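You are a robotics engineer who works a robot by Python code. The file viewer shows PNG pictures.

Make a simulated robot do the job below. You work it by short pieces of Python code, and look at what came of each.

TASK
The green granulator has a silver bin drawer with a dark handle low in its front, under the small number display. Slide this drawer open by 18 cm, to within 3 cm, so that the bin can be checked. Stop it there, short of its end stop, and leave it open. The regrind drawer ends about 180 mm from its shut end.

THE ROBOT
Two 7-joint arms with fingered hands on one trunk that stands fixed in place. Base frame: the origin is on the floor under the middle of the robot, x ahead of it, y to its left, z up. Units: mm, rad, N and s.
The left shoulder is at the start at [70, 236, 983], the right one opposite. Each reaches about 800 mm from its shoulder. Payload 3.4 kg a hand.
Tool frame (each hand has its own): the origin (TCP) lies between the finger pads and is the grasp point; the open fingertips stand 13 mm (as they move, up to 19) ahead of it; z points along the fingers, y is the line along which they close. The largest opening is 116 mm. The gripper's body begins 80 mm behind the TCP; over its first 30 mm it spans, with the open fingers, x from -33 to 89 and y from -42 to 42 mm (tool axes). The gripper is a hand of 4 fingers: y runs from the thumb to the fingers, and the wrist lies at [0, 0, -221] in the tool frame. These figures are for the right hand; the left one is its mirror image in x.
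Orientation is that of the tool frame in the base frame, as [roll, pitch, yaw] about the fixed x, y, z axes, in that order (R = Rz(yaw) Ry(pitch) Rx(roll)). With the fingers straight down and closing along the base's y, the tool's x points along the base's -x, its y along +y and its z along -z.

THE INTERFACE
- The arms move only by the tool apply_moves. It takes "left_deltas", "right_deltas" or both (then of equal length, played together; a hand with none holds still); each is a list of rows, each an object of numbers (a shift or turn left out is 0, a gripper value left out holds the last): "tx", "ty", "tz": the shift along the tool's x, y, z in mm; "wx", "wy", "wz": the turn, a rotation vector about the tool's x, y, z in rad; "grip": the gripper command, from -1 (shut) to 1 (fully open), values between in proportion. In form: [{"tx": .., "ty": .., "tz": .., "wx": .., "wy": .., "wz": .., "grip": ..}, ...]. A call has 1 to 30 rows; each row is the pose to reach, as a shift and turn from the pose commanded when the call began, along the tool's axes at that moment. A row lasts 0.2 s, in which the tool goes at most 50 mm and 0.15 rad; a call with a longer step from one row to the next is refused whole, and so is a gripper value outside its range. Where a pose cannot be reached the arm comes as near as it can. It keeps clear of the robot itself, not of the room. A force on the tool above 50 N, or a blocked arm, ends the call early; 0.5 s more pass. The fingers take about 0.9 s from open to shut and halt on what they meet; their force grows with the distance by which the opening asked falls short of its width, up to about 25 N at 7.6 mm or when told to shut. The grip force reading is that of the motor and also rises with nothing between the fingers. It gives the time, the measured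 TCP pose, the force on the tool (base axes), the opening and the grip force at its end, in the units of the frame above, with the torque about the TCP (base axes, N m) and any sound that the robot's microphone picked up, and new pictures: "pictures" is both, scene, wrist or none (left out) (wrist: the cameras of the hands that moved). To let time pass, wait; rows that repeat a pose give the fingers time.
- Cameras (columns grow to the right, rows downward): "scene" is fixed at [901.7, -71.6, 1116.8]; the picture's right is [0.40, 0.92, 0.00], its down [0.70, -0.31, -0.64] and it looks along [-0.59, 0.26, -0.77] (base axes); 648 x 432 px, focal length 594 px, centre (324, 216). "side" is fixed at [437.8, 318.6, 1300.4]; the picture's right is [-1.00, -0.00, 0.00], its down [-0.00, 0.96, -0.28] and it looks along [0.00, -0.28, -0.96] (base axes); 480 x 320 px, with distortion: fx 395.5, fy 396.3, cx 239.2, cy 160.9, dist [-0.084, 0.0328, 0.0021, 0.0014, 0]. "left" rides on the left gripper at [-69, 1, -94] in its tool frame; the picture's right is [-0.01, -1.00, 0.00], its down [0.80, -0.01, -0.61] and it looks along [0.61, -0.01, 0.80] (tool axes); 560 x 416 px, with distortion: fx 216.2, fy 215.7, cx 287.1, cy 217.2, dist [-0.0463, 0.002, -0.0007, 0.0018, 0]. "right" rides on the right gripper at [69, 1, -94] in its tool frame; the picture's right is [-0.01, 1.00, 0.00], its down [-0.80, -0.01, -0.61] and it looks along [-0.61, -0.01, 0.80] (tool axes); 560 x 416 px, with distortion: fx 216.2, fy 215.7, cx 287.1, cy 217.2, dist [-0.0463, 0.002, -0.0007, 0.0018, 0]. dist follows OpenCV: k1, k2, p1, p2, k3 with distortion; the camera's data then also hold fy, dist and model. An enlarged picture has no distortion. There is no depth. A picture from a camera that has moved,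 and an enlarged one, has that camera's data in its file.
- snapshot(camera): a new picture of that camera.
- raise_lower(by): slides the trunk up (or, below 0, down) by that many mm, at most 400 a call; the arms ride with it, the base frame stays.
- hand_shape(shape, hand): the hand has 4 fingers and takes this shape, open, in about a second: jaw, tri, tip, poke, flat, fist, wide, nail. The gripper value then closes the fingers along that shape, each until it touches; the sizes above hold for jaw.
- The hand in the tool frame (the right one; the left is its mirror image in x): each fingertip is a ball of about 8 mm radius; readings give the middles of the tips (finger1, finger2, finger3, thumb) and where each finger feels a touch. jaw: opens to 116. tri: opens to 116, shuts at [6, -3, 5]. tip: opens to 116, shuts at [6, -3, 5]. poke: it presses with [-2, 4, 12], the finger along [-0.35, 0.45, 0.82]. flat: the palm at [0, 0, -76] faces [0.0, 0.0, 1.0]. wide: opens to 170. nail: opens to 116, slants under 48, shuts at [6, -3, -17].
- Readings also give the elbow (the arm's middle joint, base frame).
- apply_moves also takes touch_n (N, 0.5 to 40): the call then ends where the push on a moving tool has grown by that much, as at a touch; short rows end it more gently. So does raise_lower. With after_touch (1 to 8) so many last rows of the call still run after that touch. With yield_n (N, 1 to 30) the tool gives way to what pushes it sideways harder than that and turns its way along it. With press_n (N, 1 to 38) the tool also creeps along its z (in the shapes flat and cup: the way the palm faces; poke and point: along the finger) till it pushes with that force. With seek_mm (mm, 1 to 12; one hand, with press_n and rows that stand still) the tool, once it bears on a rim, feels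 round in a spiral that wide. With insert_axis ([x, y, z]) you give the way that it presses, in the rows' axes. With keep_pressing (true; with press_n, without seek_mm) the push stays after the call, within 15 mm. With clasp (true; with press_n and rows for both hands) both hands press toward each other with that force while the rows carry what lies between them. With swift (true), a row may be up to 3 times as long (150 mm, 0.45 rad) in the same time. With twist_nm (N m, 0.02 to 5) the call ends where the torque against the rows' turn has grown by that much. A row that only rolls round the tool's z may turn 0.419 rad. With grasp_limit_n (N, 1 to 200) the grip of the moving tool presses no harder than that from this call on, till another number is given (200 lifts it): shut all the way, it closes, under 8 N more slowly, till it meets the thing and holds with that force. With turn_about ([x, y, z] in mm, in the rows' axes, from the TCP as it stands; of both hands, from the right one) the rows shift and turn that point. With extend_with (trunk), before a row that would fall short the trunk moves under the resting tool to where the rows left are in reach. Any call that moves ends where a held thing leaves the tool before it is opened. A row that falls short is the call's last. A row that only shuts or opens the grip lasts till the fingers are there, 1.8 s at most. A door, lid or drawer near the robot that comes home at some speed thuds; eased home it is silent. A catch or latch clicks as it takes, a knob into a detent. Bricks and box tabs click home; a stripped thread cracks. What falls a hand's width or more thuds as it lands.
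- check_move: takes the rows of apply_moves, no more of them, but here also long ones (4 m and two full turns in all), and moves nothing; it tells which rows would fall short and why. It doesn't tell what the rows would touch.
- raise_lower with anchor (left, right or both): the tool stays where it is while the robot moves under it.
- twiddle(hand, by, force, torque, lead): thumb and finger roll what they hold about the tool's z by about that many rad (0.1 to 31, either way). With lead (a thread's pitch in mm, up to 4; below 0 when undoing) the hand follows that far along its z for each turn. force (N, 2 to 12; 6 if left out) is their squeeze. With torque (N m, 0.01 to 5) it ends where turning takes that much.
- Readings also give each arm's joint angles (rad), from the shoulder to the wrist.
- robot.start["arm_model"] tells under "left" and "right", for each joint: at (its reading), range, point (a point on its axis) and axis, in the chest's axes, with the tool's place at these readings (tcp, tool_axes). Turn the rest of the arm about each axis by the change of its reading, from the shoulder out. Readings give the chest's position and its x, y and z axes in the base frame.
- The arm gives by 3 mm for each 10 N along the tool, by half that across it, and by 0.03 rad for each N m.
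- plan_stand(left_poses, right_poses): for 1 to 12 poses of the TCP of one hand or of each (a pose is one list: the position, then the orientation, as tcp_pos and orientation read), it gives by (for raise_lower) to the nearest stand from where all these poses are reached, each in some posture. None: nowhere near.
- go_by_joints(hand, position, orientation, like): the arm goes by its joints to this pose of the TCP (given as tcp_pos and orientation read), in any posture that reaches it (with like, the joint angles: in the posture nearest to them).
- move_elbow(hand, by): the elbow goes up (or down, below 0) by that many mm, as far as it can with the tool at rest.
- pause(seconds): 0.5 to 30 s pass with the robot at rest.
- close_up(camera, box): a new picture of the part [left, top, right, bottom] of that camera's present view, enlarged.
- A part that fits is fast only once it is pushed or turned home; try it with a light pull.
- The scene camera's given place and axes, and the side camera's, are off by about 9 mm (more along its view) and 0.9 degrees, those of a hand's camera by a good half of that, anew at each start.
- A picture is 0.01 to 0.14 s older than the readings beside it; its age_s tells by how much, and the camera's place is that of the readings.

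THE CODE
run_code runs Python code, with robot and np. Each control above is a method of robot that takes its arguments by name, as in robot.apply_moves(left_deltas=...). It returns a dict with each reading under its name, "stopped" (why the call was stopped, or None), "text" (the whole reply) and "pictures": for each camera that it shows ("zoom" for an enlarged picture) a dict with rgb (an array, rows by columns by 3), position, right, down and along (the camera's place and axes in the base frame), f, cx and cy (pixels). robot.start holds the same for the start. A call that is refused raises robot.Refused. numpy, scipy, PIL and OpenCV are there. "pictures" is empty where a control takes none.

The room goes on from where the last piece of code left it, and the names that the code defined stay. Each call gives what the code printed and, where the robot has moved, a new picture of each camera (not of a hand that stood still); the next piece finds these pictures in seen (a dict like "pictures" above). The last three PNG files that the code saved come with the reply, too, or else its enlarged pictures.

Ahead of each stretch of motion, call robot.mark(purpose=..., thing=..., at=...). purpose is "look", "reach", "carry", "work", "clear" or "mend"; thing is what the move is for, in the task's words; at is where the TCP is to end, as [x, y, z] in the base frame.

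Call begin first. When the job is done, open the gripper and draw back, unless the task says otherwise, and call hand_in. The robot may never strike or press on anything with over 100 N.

Request:
begin()

```text
The code runs in /workdir/runs/start0.
time_s: 0.0
left_tcp_pos: [346.2, 222.4, 587.0]
left_orientation: [3.141, -0.004, -3.141]
left_ft_force: [-0.3, 0.0, 0.9]
left_ft_torque: [-0.03, -0.01, -0.03]
left_gripper_width: 116.0
left_gripper_force: 0.0
left_shape: jaw
left_fingertips: [[-19.6, 66.2, 5.3], [19.0, 65.8, 4.6], [19.3, -65.8, 4.8], [-19.5, -66.4, 4.7]]
left_joint angles: [-0.152, -0.129, 0.009, 2.155, -0.138, -1.995, 1.485]
left_elbow: [56.7, 200.2, 710.0]
right_tcp_pos: [347.8, -14.2, 598.7]
right_orientation: [3.141, -0.001, -3.141]
right_ft_force: [0.4, 0.5, 1.4]
right_ft_torque: [0.0, 0.0, 0.0]
right_gripper_width: 115.9
right_gripper_force: 0.1
right_shape: jaw
right_fingertips: [[18.9, 66.2, 5.2], [-19.1, 65.8, 5.0], [-18.9, -66.1, 4.7], [19.1, -66.3, 4.6]]
right_joint angles: [0.382, 0.175, -0.93, 1.869, 0.435, -1.937, -0.531]
right_elbow: [189.6, -260.4, 738.4]
trunk travel left (down, up): [-490.0, 450.0]
chest position: [2.4, 1.0, 983.3]
chest axes: [[1.0, 0.0004, -0.0016], [-0.0004, 1.0, -0.0003], [0.0016, 0.0003, 1.0]]
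at 0 s; pictures: scene, right, left, side
```

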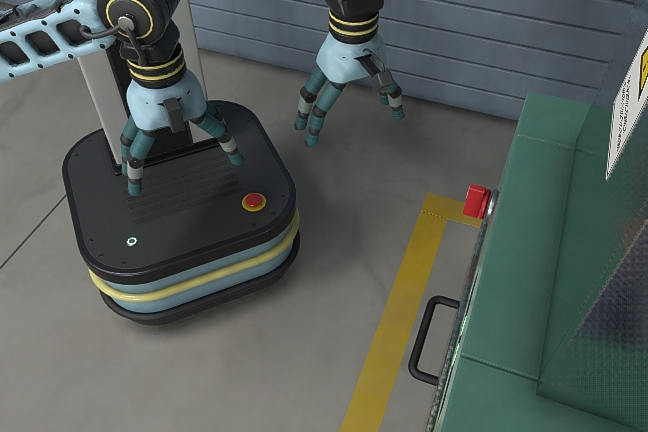

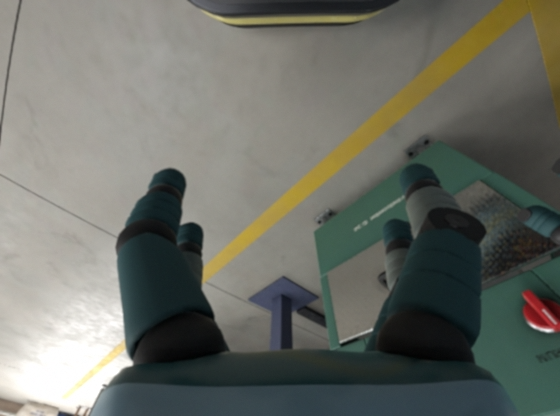

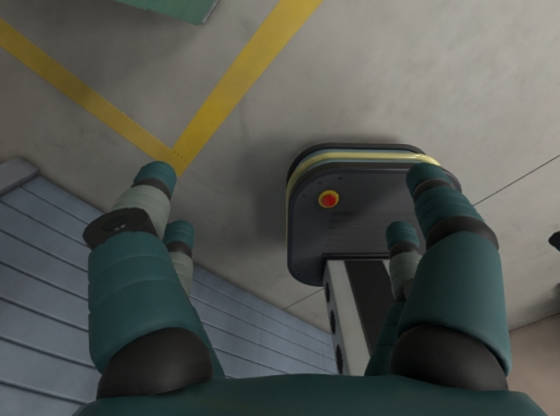

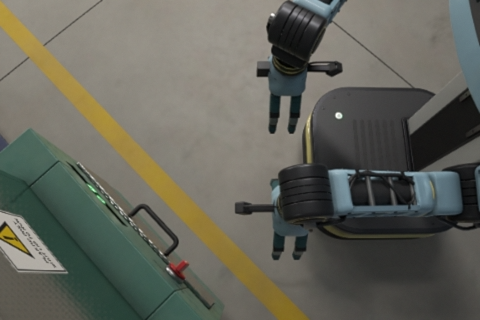

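```python
from PIL import Image
import cv2
print(robot.start.keys())
for k,v in robot.start['pictures'].items():
    print(k,{a:b for a,b in v.items() if a!='rgb'})
print(robot.start['arm_model'])
z1=robot.close_up(camera='scene',box=[370,270,520,420])
z2=robot.close_up(camera='side',box=[60,150,240,300])
z3=robot.close_up(camera='right',box=[300,120,560,380])
for z in (z1,z2,z3):
    print({a:b for a,b in z['pictures']['zoom'].items() if a!='rgb'}, z['pictures']['zoom']['rgb'].shape)
```

```text
dict_keys(['stopped', 'text', 'time_s', 'left_tcp_pos', 'left_orientation', 'left_ft_force', 'left_ft_torque', 'left_gripper_width', 'left_gripper_force', 'left_shape', 'left_fingertips', 'left_joint angles', 'left_elbow', 'right_tcp_pos', 'right_orientation', 'right_ft_force', 'right_ft_torque', 'right_gripper_width', 'right_gripper_force', 'right_shape', 'right_fingertips', 'right_joint angles', 'right_elbow', 'trunk travel left (down, up)', 'chest position', 'chest axes', 'pictures', 'arm_model'])
scene {'position': array([ 901.7,  -71.6, 1116.8]), 'right': array([0.4029, 0.9152, 0.    ]), 'down': array([ 0.7025, -0.3093, -0.641 ]), 'along': array([-0.5866,  0.2583, -0.7676]), 'f': 593.5, 'cx': 324.0, 'cy': 216.0, 'age_s': 0.126}
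right {'position': array([278.8, -12.3, 693.3]), 'right': array([ 7.e-03,  1.e+00, -3.e-04]), 'down': array([ 0.7962, -0.0054,  0.605 ]), 'along': array([ 0.605 , -0.0045, -0.7962]), 'f': 216.2, 'cx': 287.1, 'cy': 217.2, 'fy': 215.7, 'dist': array([-0.0463,  0.002 , -0.0007,  0.0018,  0.    ]), 'model': 'radial', 'age_s': 0.126}
left {'position': array([414.6, 221.8, 683.5]), 'right': array([ 1.05e-02, -1.00e+00,  1.00e-04]), 'down': array([-0.7946, -0.0082,  0.6071]), 'along': array([-0.6071, -0.0064, -0.7946]), 'f': 216.2, 'cx': 287.1, 'cy': 217.2, 'fy': 215.7, 'dist': array([-0.0463,  0.002 , -0.0007,  0.0018,  0.    ]), 'model': 'radial', 'age_s': 0.118}
side {'position': array([ 437.8,  318.6, 1300.4]), 'right': array([-1.e+00, -7.e-04,  0.e+00]), 'down': array([-6.000e-04,  9.609e-01, -2.770e-01]), 'along': array([ 2.000e-04, -2.770e-01, -9.609e-01]), 'f': 395.5, 'cx': 239.2, 'cy': 160.9, 'fy': 396.3, 'dist': array([-0.084 ,  0.0328,  0.0021,  0.0014,  0.    ]), 'model': 'radial', 'age_s': 0.121}
{'left': {'at': [-0.15254, -0.12915, 0.0089, 2.15478, -0.13858, -1.99543, 1.4851], 'range': [[-1.15192, 2.96706], [-0.40143, 2.56563], [-2.56563, 2.56563], [0.03491, 2.51327], [-2.86234, 2.86234], [-2.00713, 2.00713], [-3.00197, 3.00197]], 'point': [[68.4, 168.9, 0.2], [68.4, 235.8, 0.3], [56.2, 225.3, -80.2], [56.0, 200.9, -272.2], [156.1, 205.6, -257.8], [343.2, 221.8, -172.4], [343.4, 221.8, -227.4]], 'axis': [[0.0, -1.0, -0.0003], [0.9886, 0.0, -0.1503], [0.1491, 0.1285, 0.9804], [0.0281, -0.9917, 0.1257], [-0.9068, -0.0782, -0.4142], [0.0859, -0.9963, 0.0], [-0.0023, -0.0002, 1.0]], 'slides': [False, False, False, False, False, False, False], 'tcp': [343.8, 221.8, -393.8], 'tool_axes': [[-1.0, -0.0004, -0.0023], [-0.0004, 1.0, 0.0002], [0.0023, 0.0002, -1.0]]}, 'right':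 {'at': [0.3817, 0.17401, -0.92974, 1.86872, 0.43529, -1.93679, -0.53093], 'range': [[-1.15192, 2.96706], [-0.40143, 2.56563], [-2.56563, 2.56563], [0.03491, 2.51327], [-2.86234, 2.86234], [-2.00713, 2.00713], [-3.00197, 3.00197]], 'point': [[68.4, -169.5, 0.2], [68.4, -236.4, 0.1], [98.6, -250.5, -74.8], [186.5, -261.0, -247.0], [247.6, -180.9, -236.3], [344.9, -14.7, -162.2], [345.1, -14.7, -217.2]], 'axis': [[0.0, -1.0, -0.0003], [-0.9274, 0.0001, -0.374], [0.3684, -0.1729, -0.9135], [0.7045, -0.5891, 0.3956], [0.4717, 0.8053, 0.3592], [0.8624, -0.5062, 0.0024], [0.0028, 0.0, -1.0]], 'slides': [False, False, False, False, False, False, False], 'tcp': [345.5, -14.7, -383.6], 'tool_axes': [[-1.0, -0.0001, -0.0028], [-0.0001, 1.0, 0.0], [0.0028, 0.0, -1.0]]}}
{'position': array([ 901.7,  -71.6, 1116.8]), 'right': array([0.4029, 0.9152, 0.    ]), 'down': array([ 0.7025, -0.3093, -0.641 ]), 'along': array([-0.5866,  0.2583, -0.7676]), 'f': 1709.2, 'cx': -24.5, 'cy': -155.5, 'age_s': 0.126} (432, 648, 3)
{'position': array([ 437.8,  318.6, 1300.4]), 'right': array([-1.e+00, -7.e-04,  0.e+00]), 'down': array([-6.000e-04,  9.609e-01, -2.770e-01]), 'along': array([ 2.000e-04, -2.770e-01, -9.609e-01]), 'f': 825.3, 'cx': 431.1, 'cy': 23.4, 'age_s': 0.121} (320, 480, 3)
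{'position': array([278.8, -12.3, 693.3]), 'right': array([ 7.e-03,  1.e+00, -3.e-04]), 'down': array([ 0.7962, -0.0054,  0.605 ]), 'along': array([ 0.605 , -0.0045, -0.7962]), 'f': 309.3, 'cx': 60.4, 'cy': 151.6, 'age_s': 0.126} (414, 560, 3)
at 0 s; pictures: 002_zoom.png, 003_zoom.png, 004_zoom.png
```

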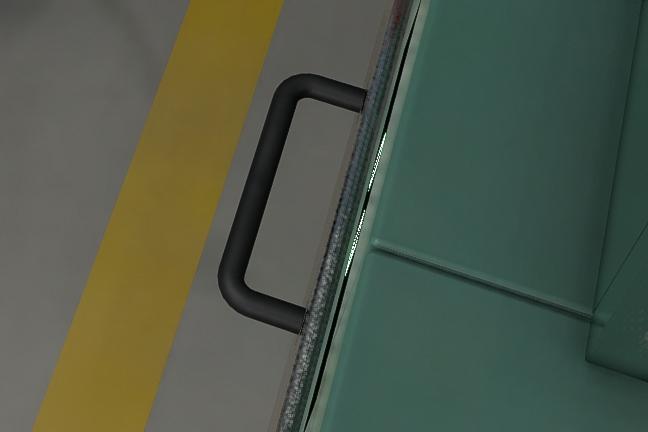

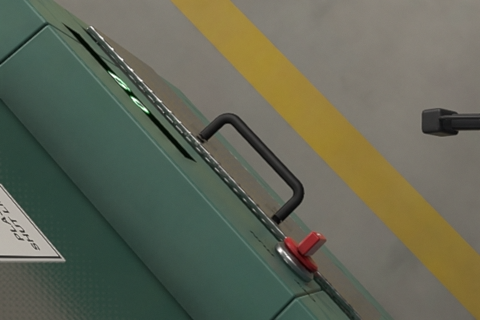

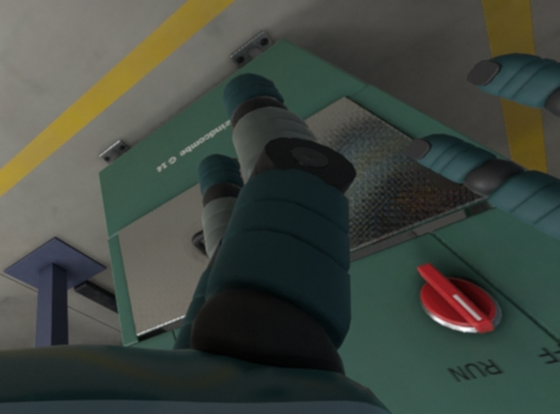

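```python
def ray(c,u,v):
    if 'dist' in c and c.get('dist') is not None:
        K=np.array([[c['f'],0,c['cx']],[0,c.get('fy',c['f']),c['cy']],[0,0,1]])
        x,y=cv2.undistortPoints(np.array([[[u,v]]],float),K,np.array(c['dist'],float))[0,0]
    else:
        x,y=(u-c['cx'])/c['f'],(v-c['cy'])/c['f']
    d=c['along']+x*c['right']+y*c['down']
    return c['position'],d/np.linalg.norm(d)
def tri(*rs):
    A=np.zeros((3,3));b=np.zeros(3)
    for p,d in rs:
        M=np.eye(3)-np.outer(d,d);A+=M;b+=M@p
    X=np.linalg.solve(A,b)
    return X,[round(float(np.linalg.norm(np.cross(X-p,d))),1) for p,d in rs]
def proj(c,X):
    q=np.array(X)-c['position'];x,y,z=q@c['right'],q@c['down'],q@c['along']
    x/=z;y/=z
    if c.get('dist') is not None:
        k1,k2,p1,p2,k3=c['dist'];r2=x*x+y*y;s=1+k1*r2+k2*r2*r2+k3*r2**3
        x,y=x*s+2*p1*x*y+p2*(r2+2*x*x),y*s+p1*(r2+2*y*y)+2*p2*x*y
    return np.array([c['cx']+c['f']*x,c['cy']+c.get('fy',c['f'])*y])
np.set_printoptions(precision=2,suppress=True)
A=z1['pictures']['zoom'];B=z2['pictures']['zoom']
for n,a,b in [('bendA',(291,81),(304,191)),('bendB',(226,291),(228,114)),('footA',(365,101),(277,219)),('footB',(303,322),(202,139))]:
    print(n,tri(ray(A,*a),ray(B,*b)))
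z4=robot.close_up(camera='scene',box=[390,285,498,393])
z5=robot.close_up(camera='side',box=[110,190,200,270])
z6=robot.close_up(camera='scene',box=[420,150,560,250])
```

```text
bendA (array([567.8 , 244.27, 421.67]), [4.8, 4.8])
bendB (array([651.23, 163.06, 426.23]), [5.8, 5.8])
footA (array([593.02, 271.51, 422.95]), [6.7, 6.7])
footB (array([676.73, 188.43, 423.33]), [7.2, 7.2])
at 0 s; pictures: 005_zoom.png, 006_zoom.png, 007_zoom.png
```

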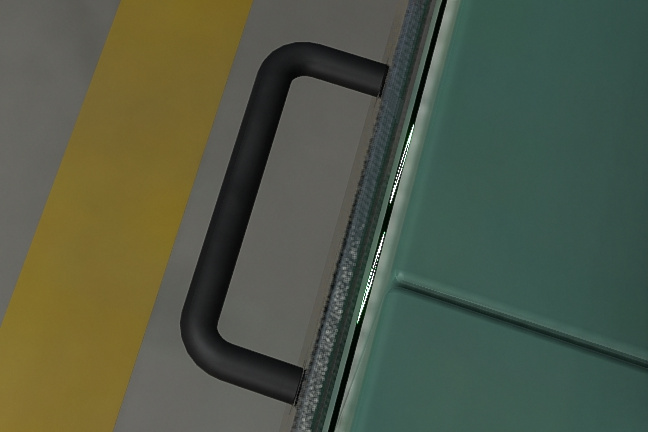

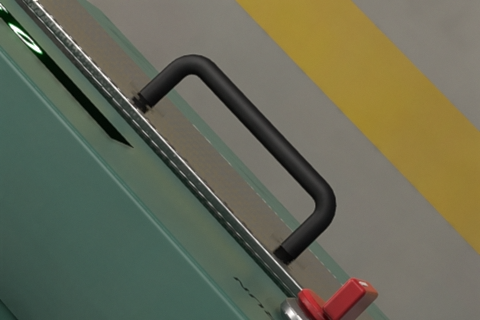

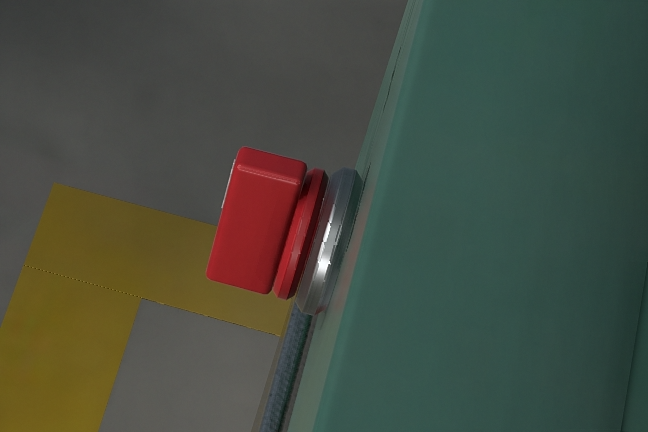

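```python
A=z4['pictures']['zoom'];B=z5['pictures']['zoom'];Rz=z3['pictures']['zoom']
def hitz(r,z): p,d=r; return p+d*(z-p[2])/d[2]
def hitp(r,X,n): p,d=r; return p+d*((X-p)@n)/(d@n)
# bar centreline in both views from the dark pixels
def centre_rows(im,rows,lo,hi):
    g=im.astype(float).mean(2);out=[]
    for r in rows:
        idx=np.where(g[r,lo(r):hi(r)]<62)[0]+lo(r)
        out.append(((idx.min()+idx.max())/2,r,idx.max()-idx.min()+1))
    return np.array(out)
ca=centre_rows(A['rgb'],range(110,300,20),lambda r:150,lambda r:300 if r<200 else 280)
cb=centre_rows(B['rgb'],range(90,180,10),lambda r:190,lambda r:350)
print(ca,cb)
for c,C in((ca,A),(cb,B)):
    p=np.polyfit(c[:,1],c[:,0],1)
    P0=hitz(ray(C,np.polyval(p,c[0,1]),c[0,1]),424);P1=hitz(ray(C,np.polyval(p,c[-1,1]),c[-1,1]),424)
    d=P1-P0;print(P0,P1,np.degrees(np.arctan2(d[1],d[0])))
for n_,a,b in [('bendA',(282,53),(331,204)),('bendB',(194,347),(193,57)),('footA',(385,81),(281,258)),('footB',(299,386),(138,104))]:
    print(n_,tri(ray(A,*a),ray(B,*b)))
n=np.array([-0.70,-0.714,0]);F=np.array([635,230,423.])
for nm,uv in dict(bl=(343,96),tl=(494,203),br=(118,234),tr=(137,338),footL=(275,38),footR=(100,172),knob=(458,308),hand=(199,240)).items():
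    print(nm,hitp(ray(Rz,*uv),F,n))
S=robot.start['pictures']
print('yellow',[hitz(ray(S['side'],*uv),0) for uv in [(0,12),(295,319)]],[hitz(ray(S['scene'],*uv),0) for uv in [(427,193),(341,431)]])
Z=z2['pictures']['zoom']
print('top edge',hitz(ray(Z,89,27),500),hitz(ray(Z,280,228),500))
print('knob',tri(ray(S['scene'],470,200),ray(Z,318,240)))
print('corner',tri(ray(S['scene'],527,94),ray(S['side'],213,314)))
```

```text
[[263.5 110.   38. ]
 [257.5 130.   38. ]
 [251.  150.   37. ]
 [244.5 170.   38. ]
 [238.5 190.   38. ]
 [232.5 210.   38. ]
 [226.5 230.   38. ]
 [220.  250.   39. ]
 [214.  270.   39. ]
 [207.5 290.   40. ]] [[225.5  90.   28. ]
 [234.5 100.   28. ]
 [244.  110.   29. ]
 [253.5 120.   28. ]
 [263.  130.   29. ]
 [272.5 140.   28. ]
 [282.  150.   29. ]
 [291.  160.   29. ]
 [301.  170.   29. ]]
[582.91 222.2  424.  ] [632.71 172.83 424.  ] -44.752349345185976
[635.55 186.19 424.  ] [590.72 230.79 424.  ] 135.14773416186867
bendA (array([569.32, 244.59, 422.89]), [6.1, 6.1])
bendB (array([651.46, 163.41, 424.55]), [5.4, 5.4])
footA (array([594.11, 272.34, 423.11]), [8.0, 8.0])
footB (array([678.08, 188.31, 426.53]), [8.2, 8.2])
bl [481.09 380.89 302.24]
tl [486.38 375.7  499.9 ]
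br [771.45  96.23 311.01]
tr [771.24  96.43 497.66]
footL [466.09 395.6   92.28]
footR [785.46  82.49 111.28]
knob [543.13 320.07 565.72]
hand [670.7  195.   400.95]
yellow [array([1400.84, -678.94,    0.  ]), array([264.91, 452.68,   0.  ])] [array([ 83.9 , 573.61,   0.  ]), array([543.61, 121.05,   0.  ])]
top edge [782.81  91.89 500.  ] [580.17 288.55 500.  ]
knob (array([531.6 , 296.3 , 563.04]), [6.1, 6.1])
corner (array([478.96, 378.24, 664.77]), [1.8, 1.8])
at 0 s; pictures: none, as the robot has not moved
```

```python
from scipy.spatial.transform import Rotation as Rot
from scipy.optimize import least_squares
ang=np.radians(45.2)
inn=np.array([np.cos(ang),np.sin(ang),0]);up=np.array([0,0,1.])
H=np.array([610,203,415.])
def Rg(t):
    t=np.radians(t);z=inn*np.cos(t)-up*np.sin(t);y=up*np.cos(t)+inn*np.sin(t)
    return np.column_stack([np.cross(y,z),y,z])
def pose(p,R): return list(map(float,p))+list(map(float,Rot.from_matrix(R).as_euler('xyz')))
for t in (0,10,20,30):
    r=robot.plan_stand(right_poses=[pose(H-inn*d,Rg(t)) for d in (-10,90,190,260)])
    print(t,r['text'])
def fk(side,q):
    m=robot.start['arm_model'][side];R=np.eye(3);T=np.zeros(3);pts=[]
    for i in range(7):
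        a=np.array(m['axis'][i]);a=a/np.linalg.norm(a);p=np.array(m['point'][i]);pts.append(R@p+T)
        Ri=Rot.from_rotvec(a*(q[i]-m['at'][i])).as_matrix()
        T=R@(p-Ri@p)+T;R=R@Ri
    return R@np.array(m['tcp'])+T,R@np.array(m['tool_axes']).T,pts
def ik(side,p,R,q0,cz):
    m=robot.start['arm_model'][side];rg=np.array(m['range']);c=np.array([2.4,1,cz])
    def f(q):
        P,Q,_=fk(side,q)
        return np.r_[P+c-p,300*Rot.from_matrix(Q@R.T).as_rotvec(),1.0*(q-q0)]
    s=least_squares(f,np.clip(q0,rg[:,0]+1e-3,rg[:,1]-1e-3),bounds=(rg[:,0],rg[:,1]))
    return s.x,np.linalg.norm(s.fun[:6]),fk(side,s.x)[2][3]+c
for t,dz in ((0,-320),(10,-290),(15,-280),(20,-260)):
    q=np.array(robot.start['right_joint angles']);print('tilt',t,dz)
    for d in (90,-10,90,190,260):
        q,e,el=ik('right',H-inn*d,Rg(t),q,983.3+dz);print(d,q,round(e,1),el)
```

```text
0 by: -400.0
10 by: -400.0
20 by: -400.0
30 by: -400.0
tilt 0 -320
90 [ 0.25 -0.   -0.71  1.51  0.64 -0.15 -0.48] 0.0 [ 158.69 -215.56  403.61]
-10 [ 0.66 -0.2  -0.9   0.9   0.71  0.09 -0.31] 0.0 [ 247.33 -158.07  467.25]
90 [ 0.76  0.29 -1.38  1.51  2.1   0.42 -1.27] 0.0 [ 260.17 -287.78  471.01]
190 [ 0.64  0.62 -1.42  1.91  2.08  0.51 -1.31] 0.0 [ 218.44 -370.12  474.53]
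260 [ 0.55  0.84 -1.44  2.12  1.94  0.56 -1.23] 0.0 [ 180.91 -419.68  491.55]
tilt 10 -290
90 [ 0.18 -0.12 -0.59  1.52  0.51 -0.39 -0.51] 0.0 [ 141.98 -187.36  432.19]
-10 [ 0.58 -0.3  -0.68  0.9   0.67 -0.16 -0.52] 0.0 [ 231.04 -138.15  492.21]
90 [ 0.18 -0.11 -0.6   1.52  0.5  -0.38 -0.48] 0.0 [ 143.84 -190.04  432.22]
190 [-0.09  0.13 -0.57  1.92  0.54 -0.43 -0.47] 0.0 [  70.81 -255.13  419.15]
260 [-0.27  0.33 -0.53  2.14  0.6  -0.37 -0.46] 0.0 [  23.78 -310.38  433.07]
tilt 15 -280
90 [ 0.18 -0.15 -0.57  1.53  0.41 -0.49 -0.44] 0.0 [ 142.73 -180.07  443.84]
-10 [ 0.57 -0.35 -0.58  0.9   0.51 -0.28 -0.47] 0.0 [ 226.51 -127.13  504.29]
90 [ 0.18 -0.14 -0.57  1.53  0.41 -0.49 -0.43] 0.0 [ 143.28 -180.88  443.82]
190 [-0.09  0.09 -0.55  1.93  0.45 -0.55 -0.43] 0.0 [  70.36 -244.72  428.59]
260 [-0.28  0.28 -0.5   2.15  0.52 -0.5  -0.43] 0.0 [  21.42 -297.69  440.18]
tilt 20 -260
90 [ 0.2  -0.15 -0.58  1.49  0.34 -0.56 -0.37] 0.0 [ 147.8  -177.97  465.76]
-10 [ 0.59 -0.37 -0.56  0.84  0.42 -0.34 -0.4 ] 0.0 [ 230.69 -121.53  530.82]
90 [ 0.2  -0.15 -0.58  1.49  0.34 -0.56 -0.37] 0.0 [ 148.27 -178.66  465.75]
190 [-0.07  0.08 -0.56  1.91  0.39 -0.62 -0.37] 0.0 [  75.32 -242.38  448.56]
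260 [-0.26  0.27 -0.51  2.13  0.45 -0.58 -0.37] 0.0 [  25.59 -293.68  458.51]
at 0 s; pictures: scene, side
```

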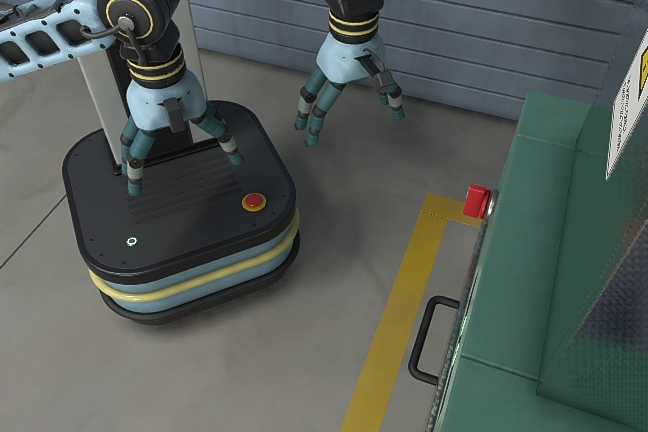

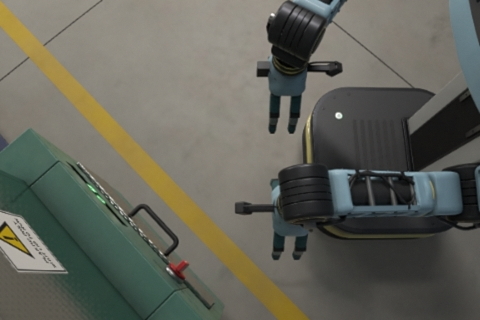

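```python
def cur(r,s): return np.array(r[s+'_tcp_pos'],float),Rot.from_euler('xyz',r[s+'_orientation']).as_matrix()
def row(p0,R0,p,R,g=None):
    t=R0.T@(p-p0);w=Rot.from_matrix(R0.T@R).as_rotvec()
    d=dict(zip(('tx','ty','tz','wx','wy','wz'),map(float,np.r_[t,w])))
    if g is not None:d['grip']=float(g)
    return d
def slerp(R0,R1,s): return R0@Rot.from_rotvec(s*Rot.from_matrix(R0.T@R1).as_rotvec()).as_matrix()
st=robot.start
pr,Rr=cur(st,'right');pl,Rl=cur(st,'left')
DZ=-320;G=Rg(10)
sh=np.array([0,0,-DZ])
rows=[row(pr,Rr,H-inn*d+sh,G) for d in (90,40,-10,90,190,260)]
print(robot.check_move(right_deltas=rows)['text'])
for tgt in ([250,400,587],[250,400,560],[280,420,587]):
    print(tgt,ik('left',np.array(tgt,float),Rl,np.array(st['left_joint angles']),983.3))
    print(robot.check_move(left_deltas=[row(pl,Rl,np.array(tgt,float),Rl)])['text'])
```

```text
every row is in reach
right fingertips at the last pose, as now bent (base frame): [[424.0, 43.0, 799.0], [451.0, 16.0, 799.0], [435.0, 0.0, 669.0], [408.0, 27.0, 669.0]]
[250, 400, 587] (array([-0.37,  0.02,  0.61,  2.26,  0.24, -1.96,  1.09]), np.float64(0.005365924859304762), array([ -4.57, 258.94, 720.05]))
every row is in reach
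left fingertips at the last pose, as now bent (base frame): [[268.0, 466.0, 583.0], [230.0, 466.0, 583.0], [230.0, 334.0, 583.0], [268.0, 334.0, 583.0]]
[250, 400, 560] (array([-0.39,  0.02,  0.58,  2.19,  0.23, -1.86,  1.09]), np.float64(0.005266194069490601), array([-11.75, 256.96, 722.05]))
every row is in reach
left fingertips at the last pose, as now bent (base frame): [[268.0, 466.0, 556.0], [230.0, 466.0, 556.0], [230.0, 334.0, 556.0], [268.0, 334.0, 556.0]]
[280, 420, 587] (array([-0.25,  0.1 ,  0.6 ,  2.14,  0.24, -1.98,  1.09]), np.float64(0.004905924271958834), array([ 26.62, 279.68, 715.57]))
every row is in reach
left fingertips at the last pose, as now bent (base frame): [[298.0, 486.0, 583.0], [260.0, 486.0, 583.0], [260.0, 354.0, 583.0], [298.0, 354.0, 583.0]]
at 0 s; pictures: scene, side
```

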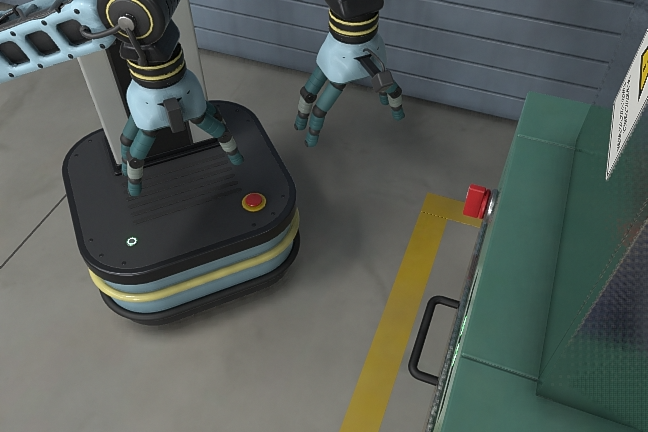

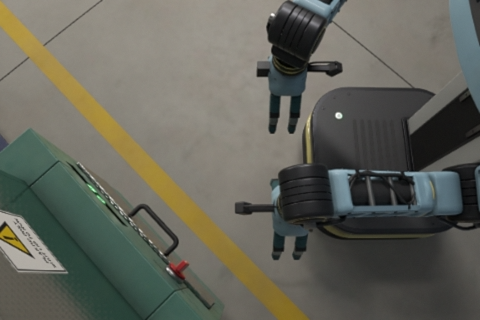

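```python
b1=tri(ray(S['scene'],131,241),ray(S['side'],339,116));b2=tri(ray(S['scene'],254,202),ray(S['left'],329,199))
print(b1,b2, 'front edge',hitz(ray(S['side'],303,140),b1[0][2]-40))
if b1[0][2]<320:
    robot.mark(purpose='reach',thing='dark handle of the silver bin drawer',at=[float(pr[0]),float(pr[1]),float(pr[2]+DZ)])
    r=robot.raise_lower(by=DZ);print(r['text'])
```

```text
(array([ 146.53, -126.19,  240.89]), [3.9, 3.9]) (array([125.36, 114.77, 223.39]), [3.1, 3.1]) front edge [250.26 -62.48 200.89]
time_s: 4.4
left_tcp_pos: [345.1, 223.5, 269.3]
left_orientation: [3.141, -0.004, -3.141]
left_ft_force: [0.1, -0.4, 0.1]
left_ft_torque: [0.04, 0.02, 0.02]
left_gripper_width: 116.0
left_gripper_force: 0.0
left_shape: jaw
left_fingertips: [[-19.6, 66.2, 5.3], [19.0, 65.8, 4.6], [19.3, -65.8, 4.8], [-19.5, -66.4, 4.7]]
left_joint angles: [-0.15, -0.131, 0.01, 2.155, -0.14, -1.998, 1.482]
left_elbow: [57.2, 202.6, 388.2]
right_tcp_pos: [347.2, -14.1, 278.7]
right_orientation: [3.141, -0.001, -3.141]
right_ft_force: [0.3, 0.1, 0.0]
right_ft_torque: [-0.03, -0.03, 0.01]
right_gripper_width: 115.9
right_gripper_force: 0.1
right_shape: jaw
right_fingertips: [[18.9, 66.2, 5.2], [-19.1, 65.8, 5.0], [-18.9, -66.1, 4.7], [19.1, -66.3, 4.6]]
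right_joint angles: [0.382, 0.171, -0.929, 1.866, 0.435, -1.936, -0.534]
right_elbow: [186.8, -258.3, 415.2]
trunk travel left (down, up): [-170.0, 770.0]
chest position: [1.6, -0.0, 663.4]
chest axes: [[1.0, 0.0, -0.0017], [0.0, 1.0, -0.0003], [0.0017, 0.0003, 1.0]]
at 4 s; pictures: scene, right, left, side
```

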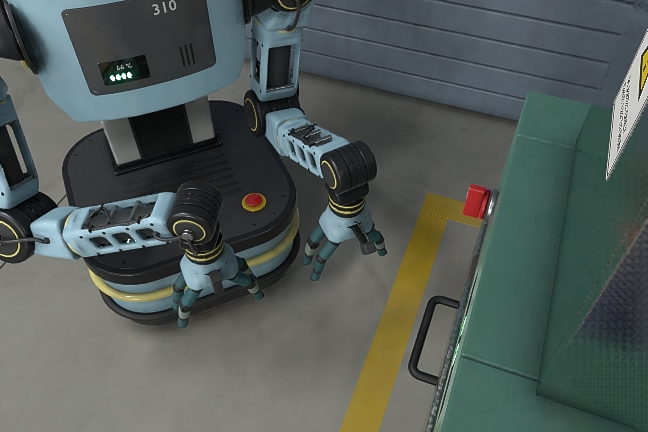

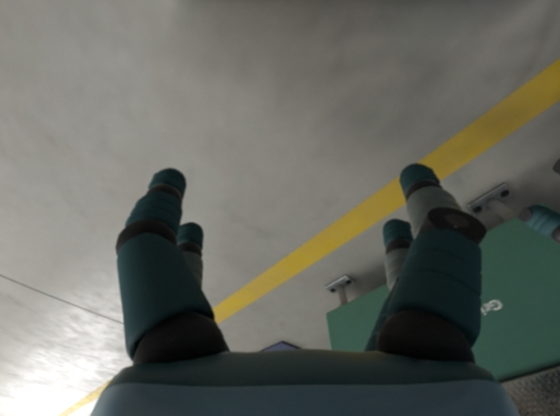

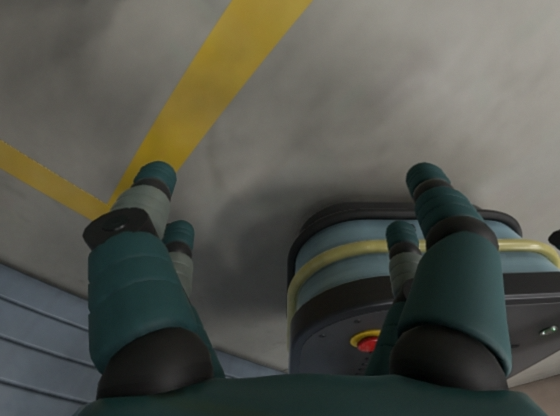

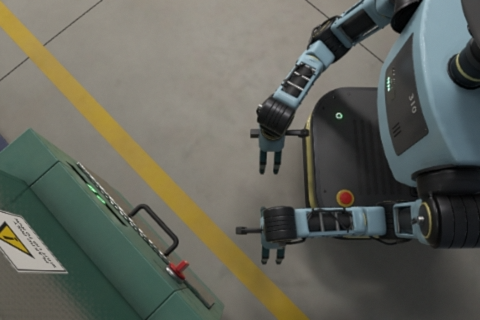

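```python
pr,Rr=cur(r,'right');pl,Rl=cur(r,'left')
pre=H-inn*70+up*8
w0=pr-221*Rr[:,2];w1=pre-221*G[:,2]
N=16
u=np.arange(1,N+1)/N
s=0.5*u+0.5*(3*u**2-2*u**3)
RR=[];LL=[];lt=np.array([260,410,pl[2]])
for k in s:
    R=slerp(Rr,G,k);p=w0+(w1-w0)*k+221*R[:,2]
    RR.append(row(pr,Rr,p,R,1-0.9*k))
    LL.append(row(pl,Rl,pl+(lt-pl)*k,Rl))
    print(p,round(float((F-p)@inn)))
c=robot.check_move(left_deltas=LL,right_deltas=RR);print(c['text'])
if 'every row is in reach' in c['text'] and 'short' not in c['text']:
    robot.mark(purpose='reach',thing='dark handle of the silver bin drawer',at=list(map(float,pre)))
    r=robot.apply_moves(left_deltas=LL,right_deltas=RR);print(r['text'])
```

```text
[353.97  -2.92 277.59] 363
[362.97  11.15 277.07] 347
[374.12  27.45 277.73] 328
[387.27  45.21 280.13] 306
[402.19  63.62 284.71] 282
[418.54  81.83 291.71] 258
[435.92  99.04 301.21] 233
[453.83 114.52 313.01] 210
[471.74 127.7  326.74] 188
[489.13 138.24 341.85] 168
[505.51 146.   357.67] 151
[520.46 151.09 373.47] 137
[533.65 153.83 388.53] 125
[544.83 154.72 402.18] 117
[553.87 154.34 413.83] 111
[560.68 153.33 423.  ] 107
every row is in reach
left fingertips at the last pose, as now bent (base frame): [[279.0, 475.0, 263.0], [241.0, 475.0, 263.0], [241.0, 343.0, 263.0], [279.0, 343.0, 263.0]]
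right fingertips at the last pose, as now bent (base frame): [[558.0, 178.0, 487.0], [585.0, 151.0, 487.0], [569.0, 135.0, 357.0], [542.0, 162.0, 357.0]]
time_s: 8.5
left_tcp_pos: [260.9, 408.6, 266.3]
left_orientation: [-3.141, -0.004, -3.141]
left_ft_force: [-0.2, -0.3, 0.9]
left_ft_torque: [0.0, 0.0, 0.0]
left_gripper_width: 116.0
left_gripper_force: 0.0
left_shape: jaw
left_fingertips: [[-19.6, 66.2, 5.3], [19.0, 65.8, 4.6], [19.3, -65.8, 4.8], [-19.5, -66.4, 4.7]]
left_joint angles: [-0.326, 0.063, 0.611, 2.22, 0.255, -1.97, 1.101]
left_elbow: [4.3, 267.6, 397.2]
right_tcp_pos: [560.4, 153.2, 422.2]
right_orientation: [1.751, 0.002, 2.359]
right_ft_force: [-0.7, 0.0, -0.4]
right_ft_torque: [-0.01, -0.03, 0.01]
right_gripper_width: 63.9
right_gripper_force: 0.1
right_shape: jaw
right_fingertips: [[19.2, 40.2, 5.4], [-18.9, 41.2, 5.2], [-18.5, -40.5, 4.5], [19.2, -39.8, 5.4]]
right_joint angles: [0.283, -0.127, -0.632, 1.534, 0.36, -0.461, -0.286]
right_elbow: [167.1, -184.8, 409.5]
left joints allow a turn about the tool's z of: [4.887, -1.222]
right joints allow a turn about the tool's z of: [0.0, -5.76]
trunk travel left (down, up): [-170.0, 770.0]
chest position: [0.7, 0.7, 663.4]
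chest axes: [[1.0, 0.0, -0.0014], [0.0, 1.0, -0.0011], [0.0014, 0.0011, 1.0]]
at 9 s; pictures: scene, right, left, side
```

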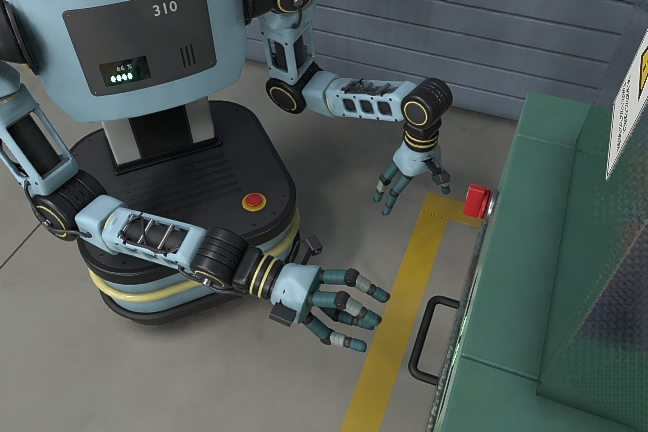

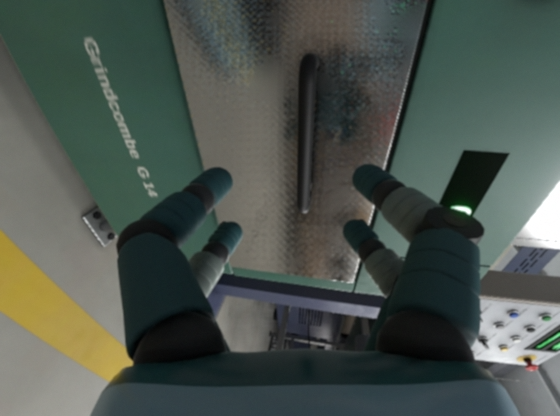

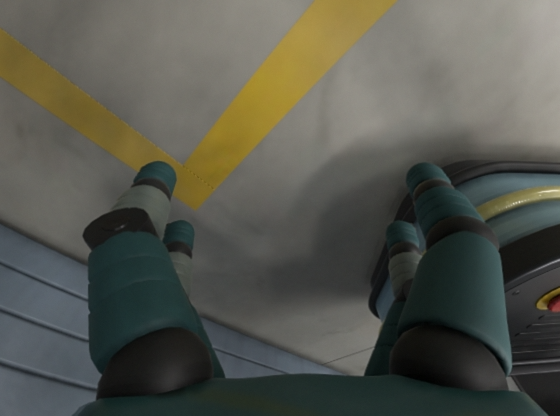

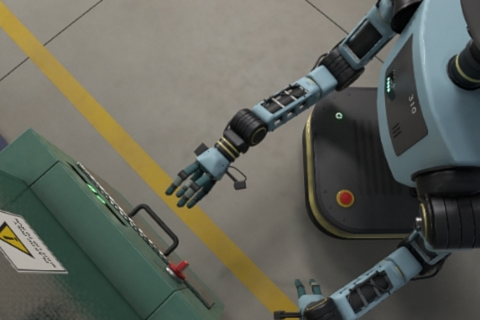

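```python
y1=robot.close_up(camera='scene',box=[320,270,480,400])['pictures']['zoom']
y2=robot.close_up(camera='side',box=[115,165,235,265])['pictures']['zoom']
y3=robot.close_up(camera='right',box=[190,40,410,260])['pictures']['zoom']
pr,Rr=cur(r,'right')
tips=[pr+Rr@np.array(t) for t in r['right_fingertips']]
for t in tips: print(t,proj(y1,t),proj(y2,t),proj(y3,t))
print({a:b for a,b in y3.items() if a!='rgb'})
for X in ([569.3,244.6,423],[651.5,163.4,424.5],[594,272,423],[678,188,426]): print(proj(y1,X),proj(y2,X),proj(y3,X))
```

```text
[555.56 175.67 460.74] [293.66  78.82] [271.95 127.8 ] [395.78 255.57]
[582.56 148.79 461.84] [264.47 157.17] [233.66  88.39] [375.33 360.21]
[571.58 138.09 381.59] [214.43 244.33] [266.62  95.72] [131.27 362.55]
[545.56 165.39 382.04] [244.95 169.31] [300.25 132.01] [106.92 258.19]
{'position': array([447.9, 135.8, 440.8]), 'right': array([0.13, 0.12, 0.98]), 'down': array([ 0.14, -0.98,  0.1 ]), 'along': array([ 0.98,  0.13, -0.15]), 'f': 389.8, 'cx': 256.1, 'cy': 334.9, 'age_s': 0.129}
[450.27  96.99] [255.43 236.12] [289.59  70.97]
[376.38 341.9 ] [143.77 119.17] [282.76 335.03]
[539.92 121.38] [217.61 276.79] [299.6   59.69]
[470.56 376.49] [103.07 153.54] [292.68 301.26]
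at 9 s; pictures: 023_zoom.png, 024_zoom.png, 025_zoom.png
```

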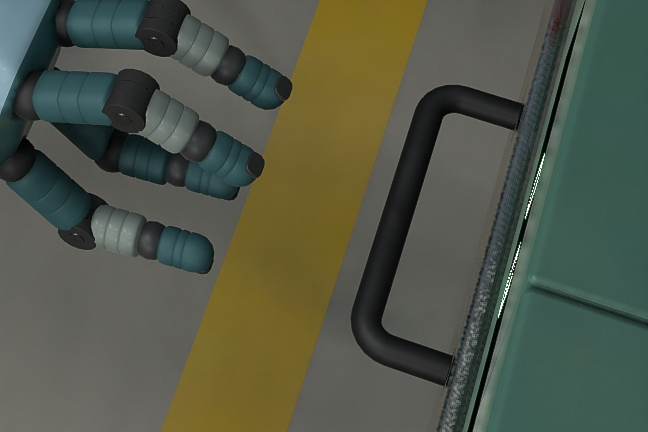

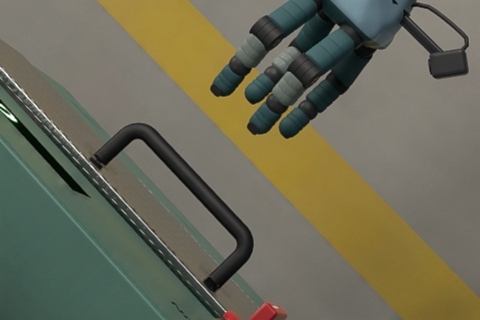

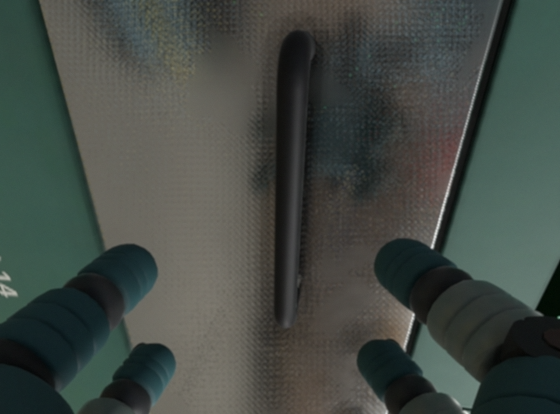

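```python
o1=np.array([-21,10.]);o2=np.array([-11.5,-3.5]);o3=np.array([12,5.])
P={}
for nm,a,b in [('bendA',(436,94),(249,241)),('bendB',(362,342),(137,126)),('footA',(520,117),(210,285)),('footB',(450,371),(96,162))]:
    P[nm],e=tri(ray(y1,*(a-o1)),ray(y2,*(b-o2)));print(nm,P[nm],e,proj(y3,P[nm]),proj(y3,P[nm])+o3)
Hm=(P['bendA']+P['bendB'])/2;Fm=(P['footA']+P['footB'])/2
print(Hm,Fm,(Fm-Hm)@inn,Rr.T@(Hm-pr))
# bar height from the hand camera, in the vertical plane through the bar
for uv in [(292,80),(289,200),(286,300)]:
    print(hitp(ray(y3,*uv),Hm,inn),hitp(ray(y3,*(uv-o3)),Hm,inn))
```

```text
bendA [565.4  250.22 423.53] [0.1, 0.1] [292.43  46.82] [304.43  51.82]
bendB [648.12 169.56 420.6 ] [0.7, 0.7] [276.25 321.74] [288.25 326.74]
footA [589.56 278.11 422.47] [2.2, 2.2] [299.66  37.27] [311.66  42.27]
footB [673.43 194.23 423.2 ] [2.4, 2.4] [288.81 288.87] [300.81 293.87]
[606.76 209.89 422.07] [631.49 236.17 422.83] 36.0747758917983 [ 7.1  12.94 71.73]
[572.5  243.91 423.79] [571.46 244.94 419.45]
[602.56 214.06 424.56] [601.27 215.34 419.43]
[637.68 179.18 425.23] [636.06 180.79 419.15]
at 9 s; pictures: none, as the robot has not moved
```

```python
H=np.array([606.8,209.8,423.0])
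g=H+5*G[:,2]
rows=[row(pr,Rr,pr+(g-pr)*k,G,gr) for k,gr in zip((0.2,0.45,0.68,0.85,0.95,1.0),(0.0,-0.1,-0.2,-0.25,-0.25,-0.25))]
print(robot.check_move(right_deltas=rows)['text'])
robot.mark(purpose='reach',thing='dark handle of the silver bin drawer',at=list(map(float,g)))
r=robot.apply_moves(right_deltas=rows);print(r['text'])
a=robot.close_up(camera='scene',box=[340,270,500,400]);b=robot.close_up(camera='side',box=[115,165,235,265]);c=robot.close_up(camera='right',box=[170,40,410,280])
```

```text
every row is in reach
right fingertips at the last pose, as now bent (base frame): [[605.0, 235.0, 462.0], [632.0, 208.0, 462.0], [622.0, 198.0, 383.0], [595.0, 225.0, 383.0]]
time_s: 10.2
left_tcp_pos: [261.4, 409.2, 267.9]
left_orientation: [-3.141, -0.004, -3.141]
left_ft_force: [0.6, -1.0, -0.5]
left_ft_torque: [-0.01, -0.03, 0.0]
left_gripper_width: 116.0
left_gripper_force: 0.1
left_shape: jaw
left_fingertips: [[-19.6, 66.2, 5.3], [19.0, 65.8, 4.6], [19.3, -65.8, 4.8], [-19.5, -66.4, 4.7]]
left_joint angles: [-0.326, 0.065, 0.611, 2.218, 0.255, -1.97, 1.101]
left_elbow: [4.5, 270.5, 397.0]
right_tcp_pos: [611.1, 214.9, 423.3]
right_orientation: [1.744, -0.002, 2.359]
right_ft_force: [0.5, -0.3, 0.9]
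right_ft_torque: [0.01, 0.0, -0.01]
right_gripper_width: 43.4
right_gripper_force: 0.1
right_shape: jaw
right_fingertips: [[19.3, 30.3, 4.9], [-19.1, 29.0, 4.8], [-18.6, -28.3, 4.7], [19.0, -29.8, 4.7]]
right_joint angles: [0.609, -0.23, -0.778, 1.077, 0.248, -0.267, 0.026]
right_elbow: [236.7, -155.5, 458.0]
right joints allow a turn about the tool's z of: [0.0, -5.76]
trunk travel left (down, up): [-170.0, 770.0]
chest position: [0.9, 0.9, 663.0]
chest axes: [[1.0, 0.0, -0.0017], [0.0, 1.0, -0.0014], [0.0017, 0.0014, 1.0]]
at 10 s; pictures: scene, right, side, 028_zoom.png, 029_zoom.png, 030_zoom.png
```

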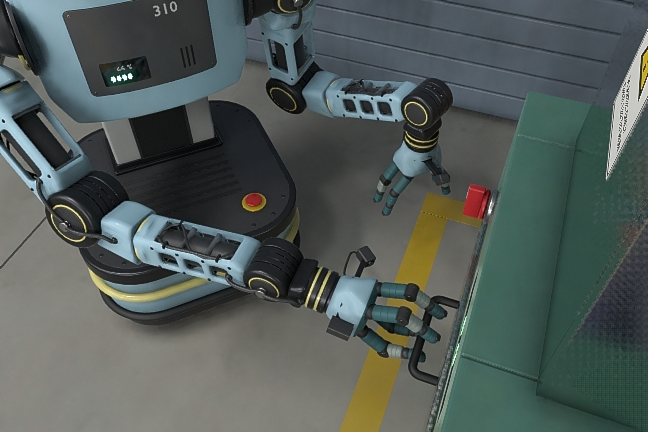

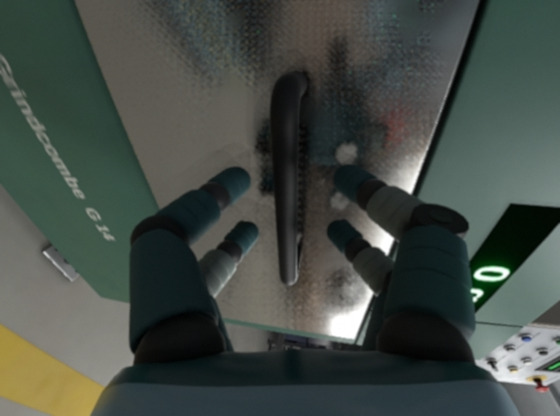

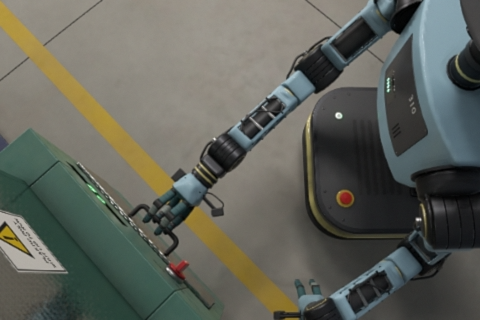

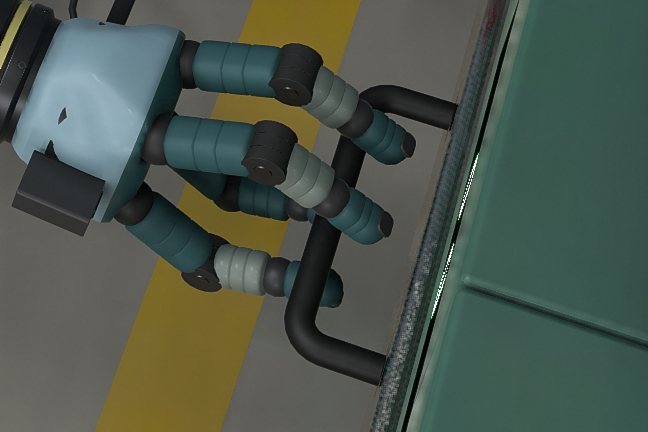

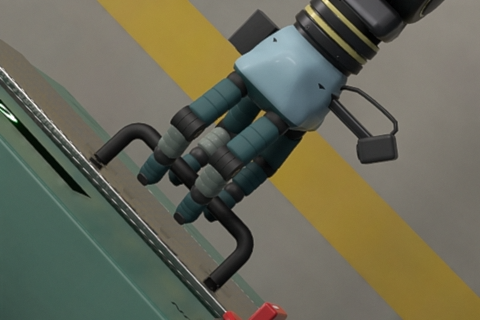

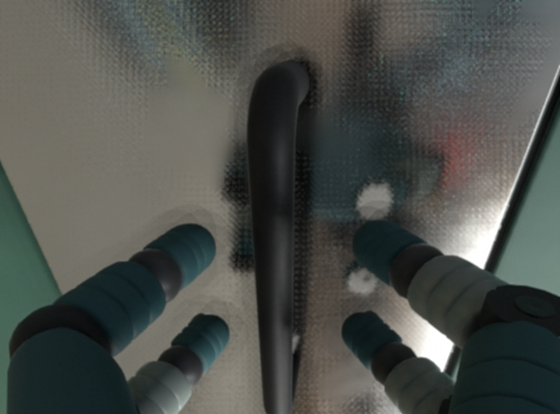

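```python
pr,Rr=cur(r,'right')
robot.mark(purpose='reach',thing='dark handle of the silver bin drawer',at=list(map(float,pr-2*Rr[:,1])))
r=robot.apply_moves(right_deltas=[dict(ty=-2,grip=-0.55),dict(ty=-2,grip=-1)]);print(r['text'])
a=robot.close_up(camera='scene',box=[340,270,500,400]);b=robot.close_up(camera='side',box=[115,165,235,265]);c=robot.close_up(camera='right',box=[170,40,410,280])
```

```text
time_s: 12.3
left_tcp_pos: [261.4, 408.6, 266.5]
left_orientation: [-3.141, -0.006, -3.139]
left_ft_force: [0.0, 0.4, 0.3]
left_ft_torque: [-0.03, 0.01, -0.02]
left_gripper_width: 116.0
left_gripper_force: 0.1
left_shape: jaw
left_fingertips: [[-19.6, 66.2, 5.3], [19.0, 65.8, 4.6], [19.3, -65.8, 4.8], [-19.5, -66.4, 4.7]]
left_joint angles: [-0.326, 0.063, 0.611, 2.22, 0.255, -1.97, 1.101]
left_elbow: [4.5, 270.5, 397.0]
right_tcp_pos: [610.6, 214.8, 418.9]
right_orientation: [1.748, -0.003, 2.36]
right_ft_force: [5.9, 5.1, 0.7]
right_ft_torque: [0.02, -0.02, 0.03]
right_gripper_width: 0.9
right_gripper_force: 24.9
right_shape: jaw
right_fingertips: [[18.6, 3.8, 2.0], [-19.0, 2.7, 2.0], [-19.2, -4.1, 3.2], [19.7, -3.7, 2.4]]
right_joint angles: [0.618, -0.234, -0.782, 1.058, 0.253, -0.257, 0.026]
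right_elbow: [238.8, -153.7, 463.1]
right joints allow a turn about the tool's z of: [0.0, -5.76]
trunk travel left (down, up): [-170.0, 770.0]
chest position: [1.9, 2.0, 662.0]
chest axes: [[1.0, 0.0004, -0.0032], [-0.0004, 1.0, -0.0022], [0.0032, 0.0022, 1.0]]
at 12 s; pictures: scene, right, side, 033_zoom.png, 034_zoom.png, 035_zoom.png
```

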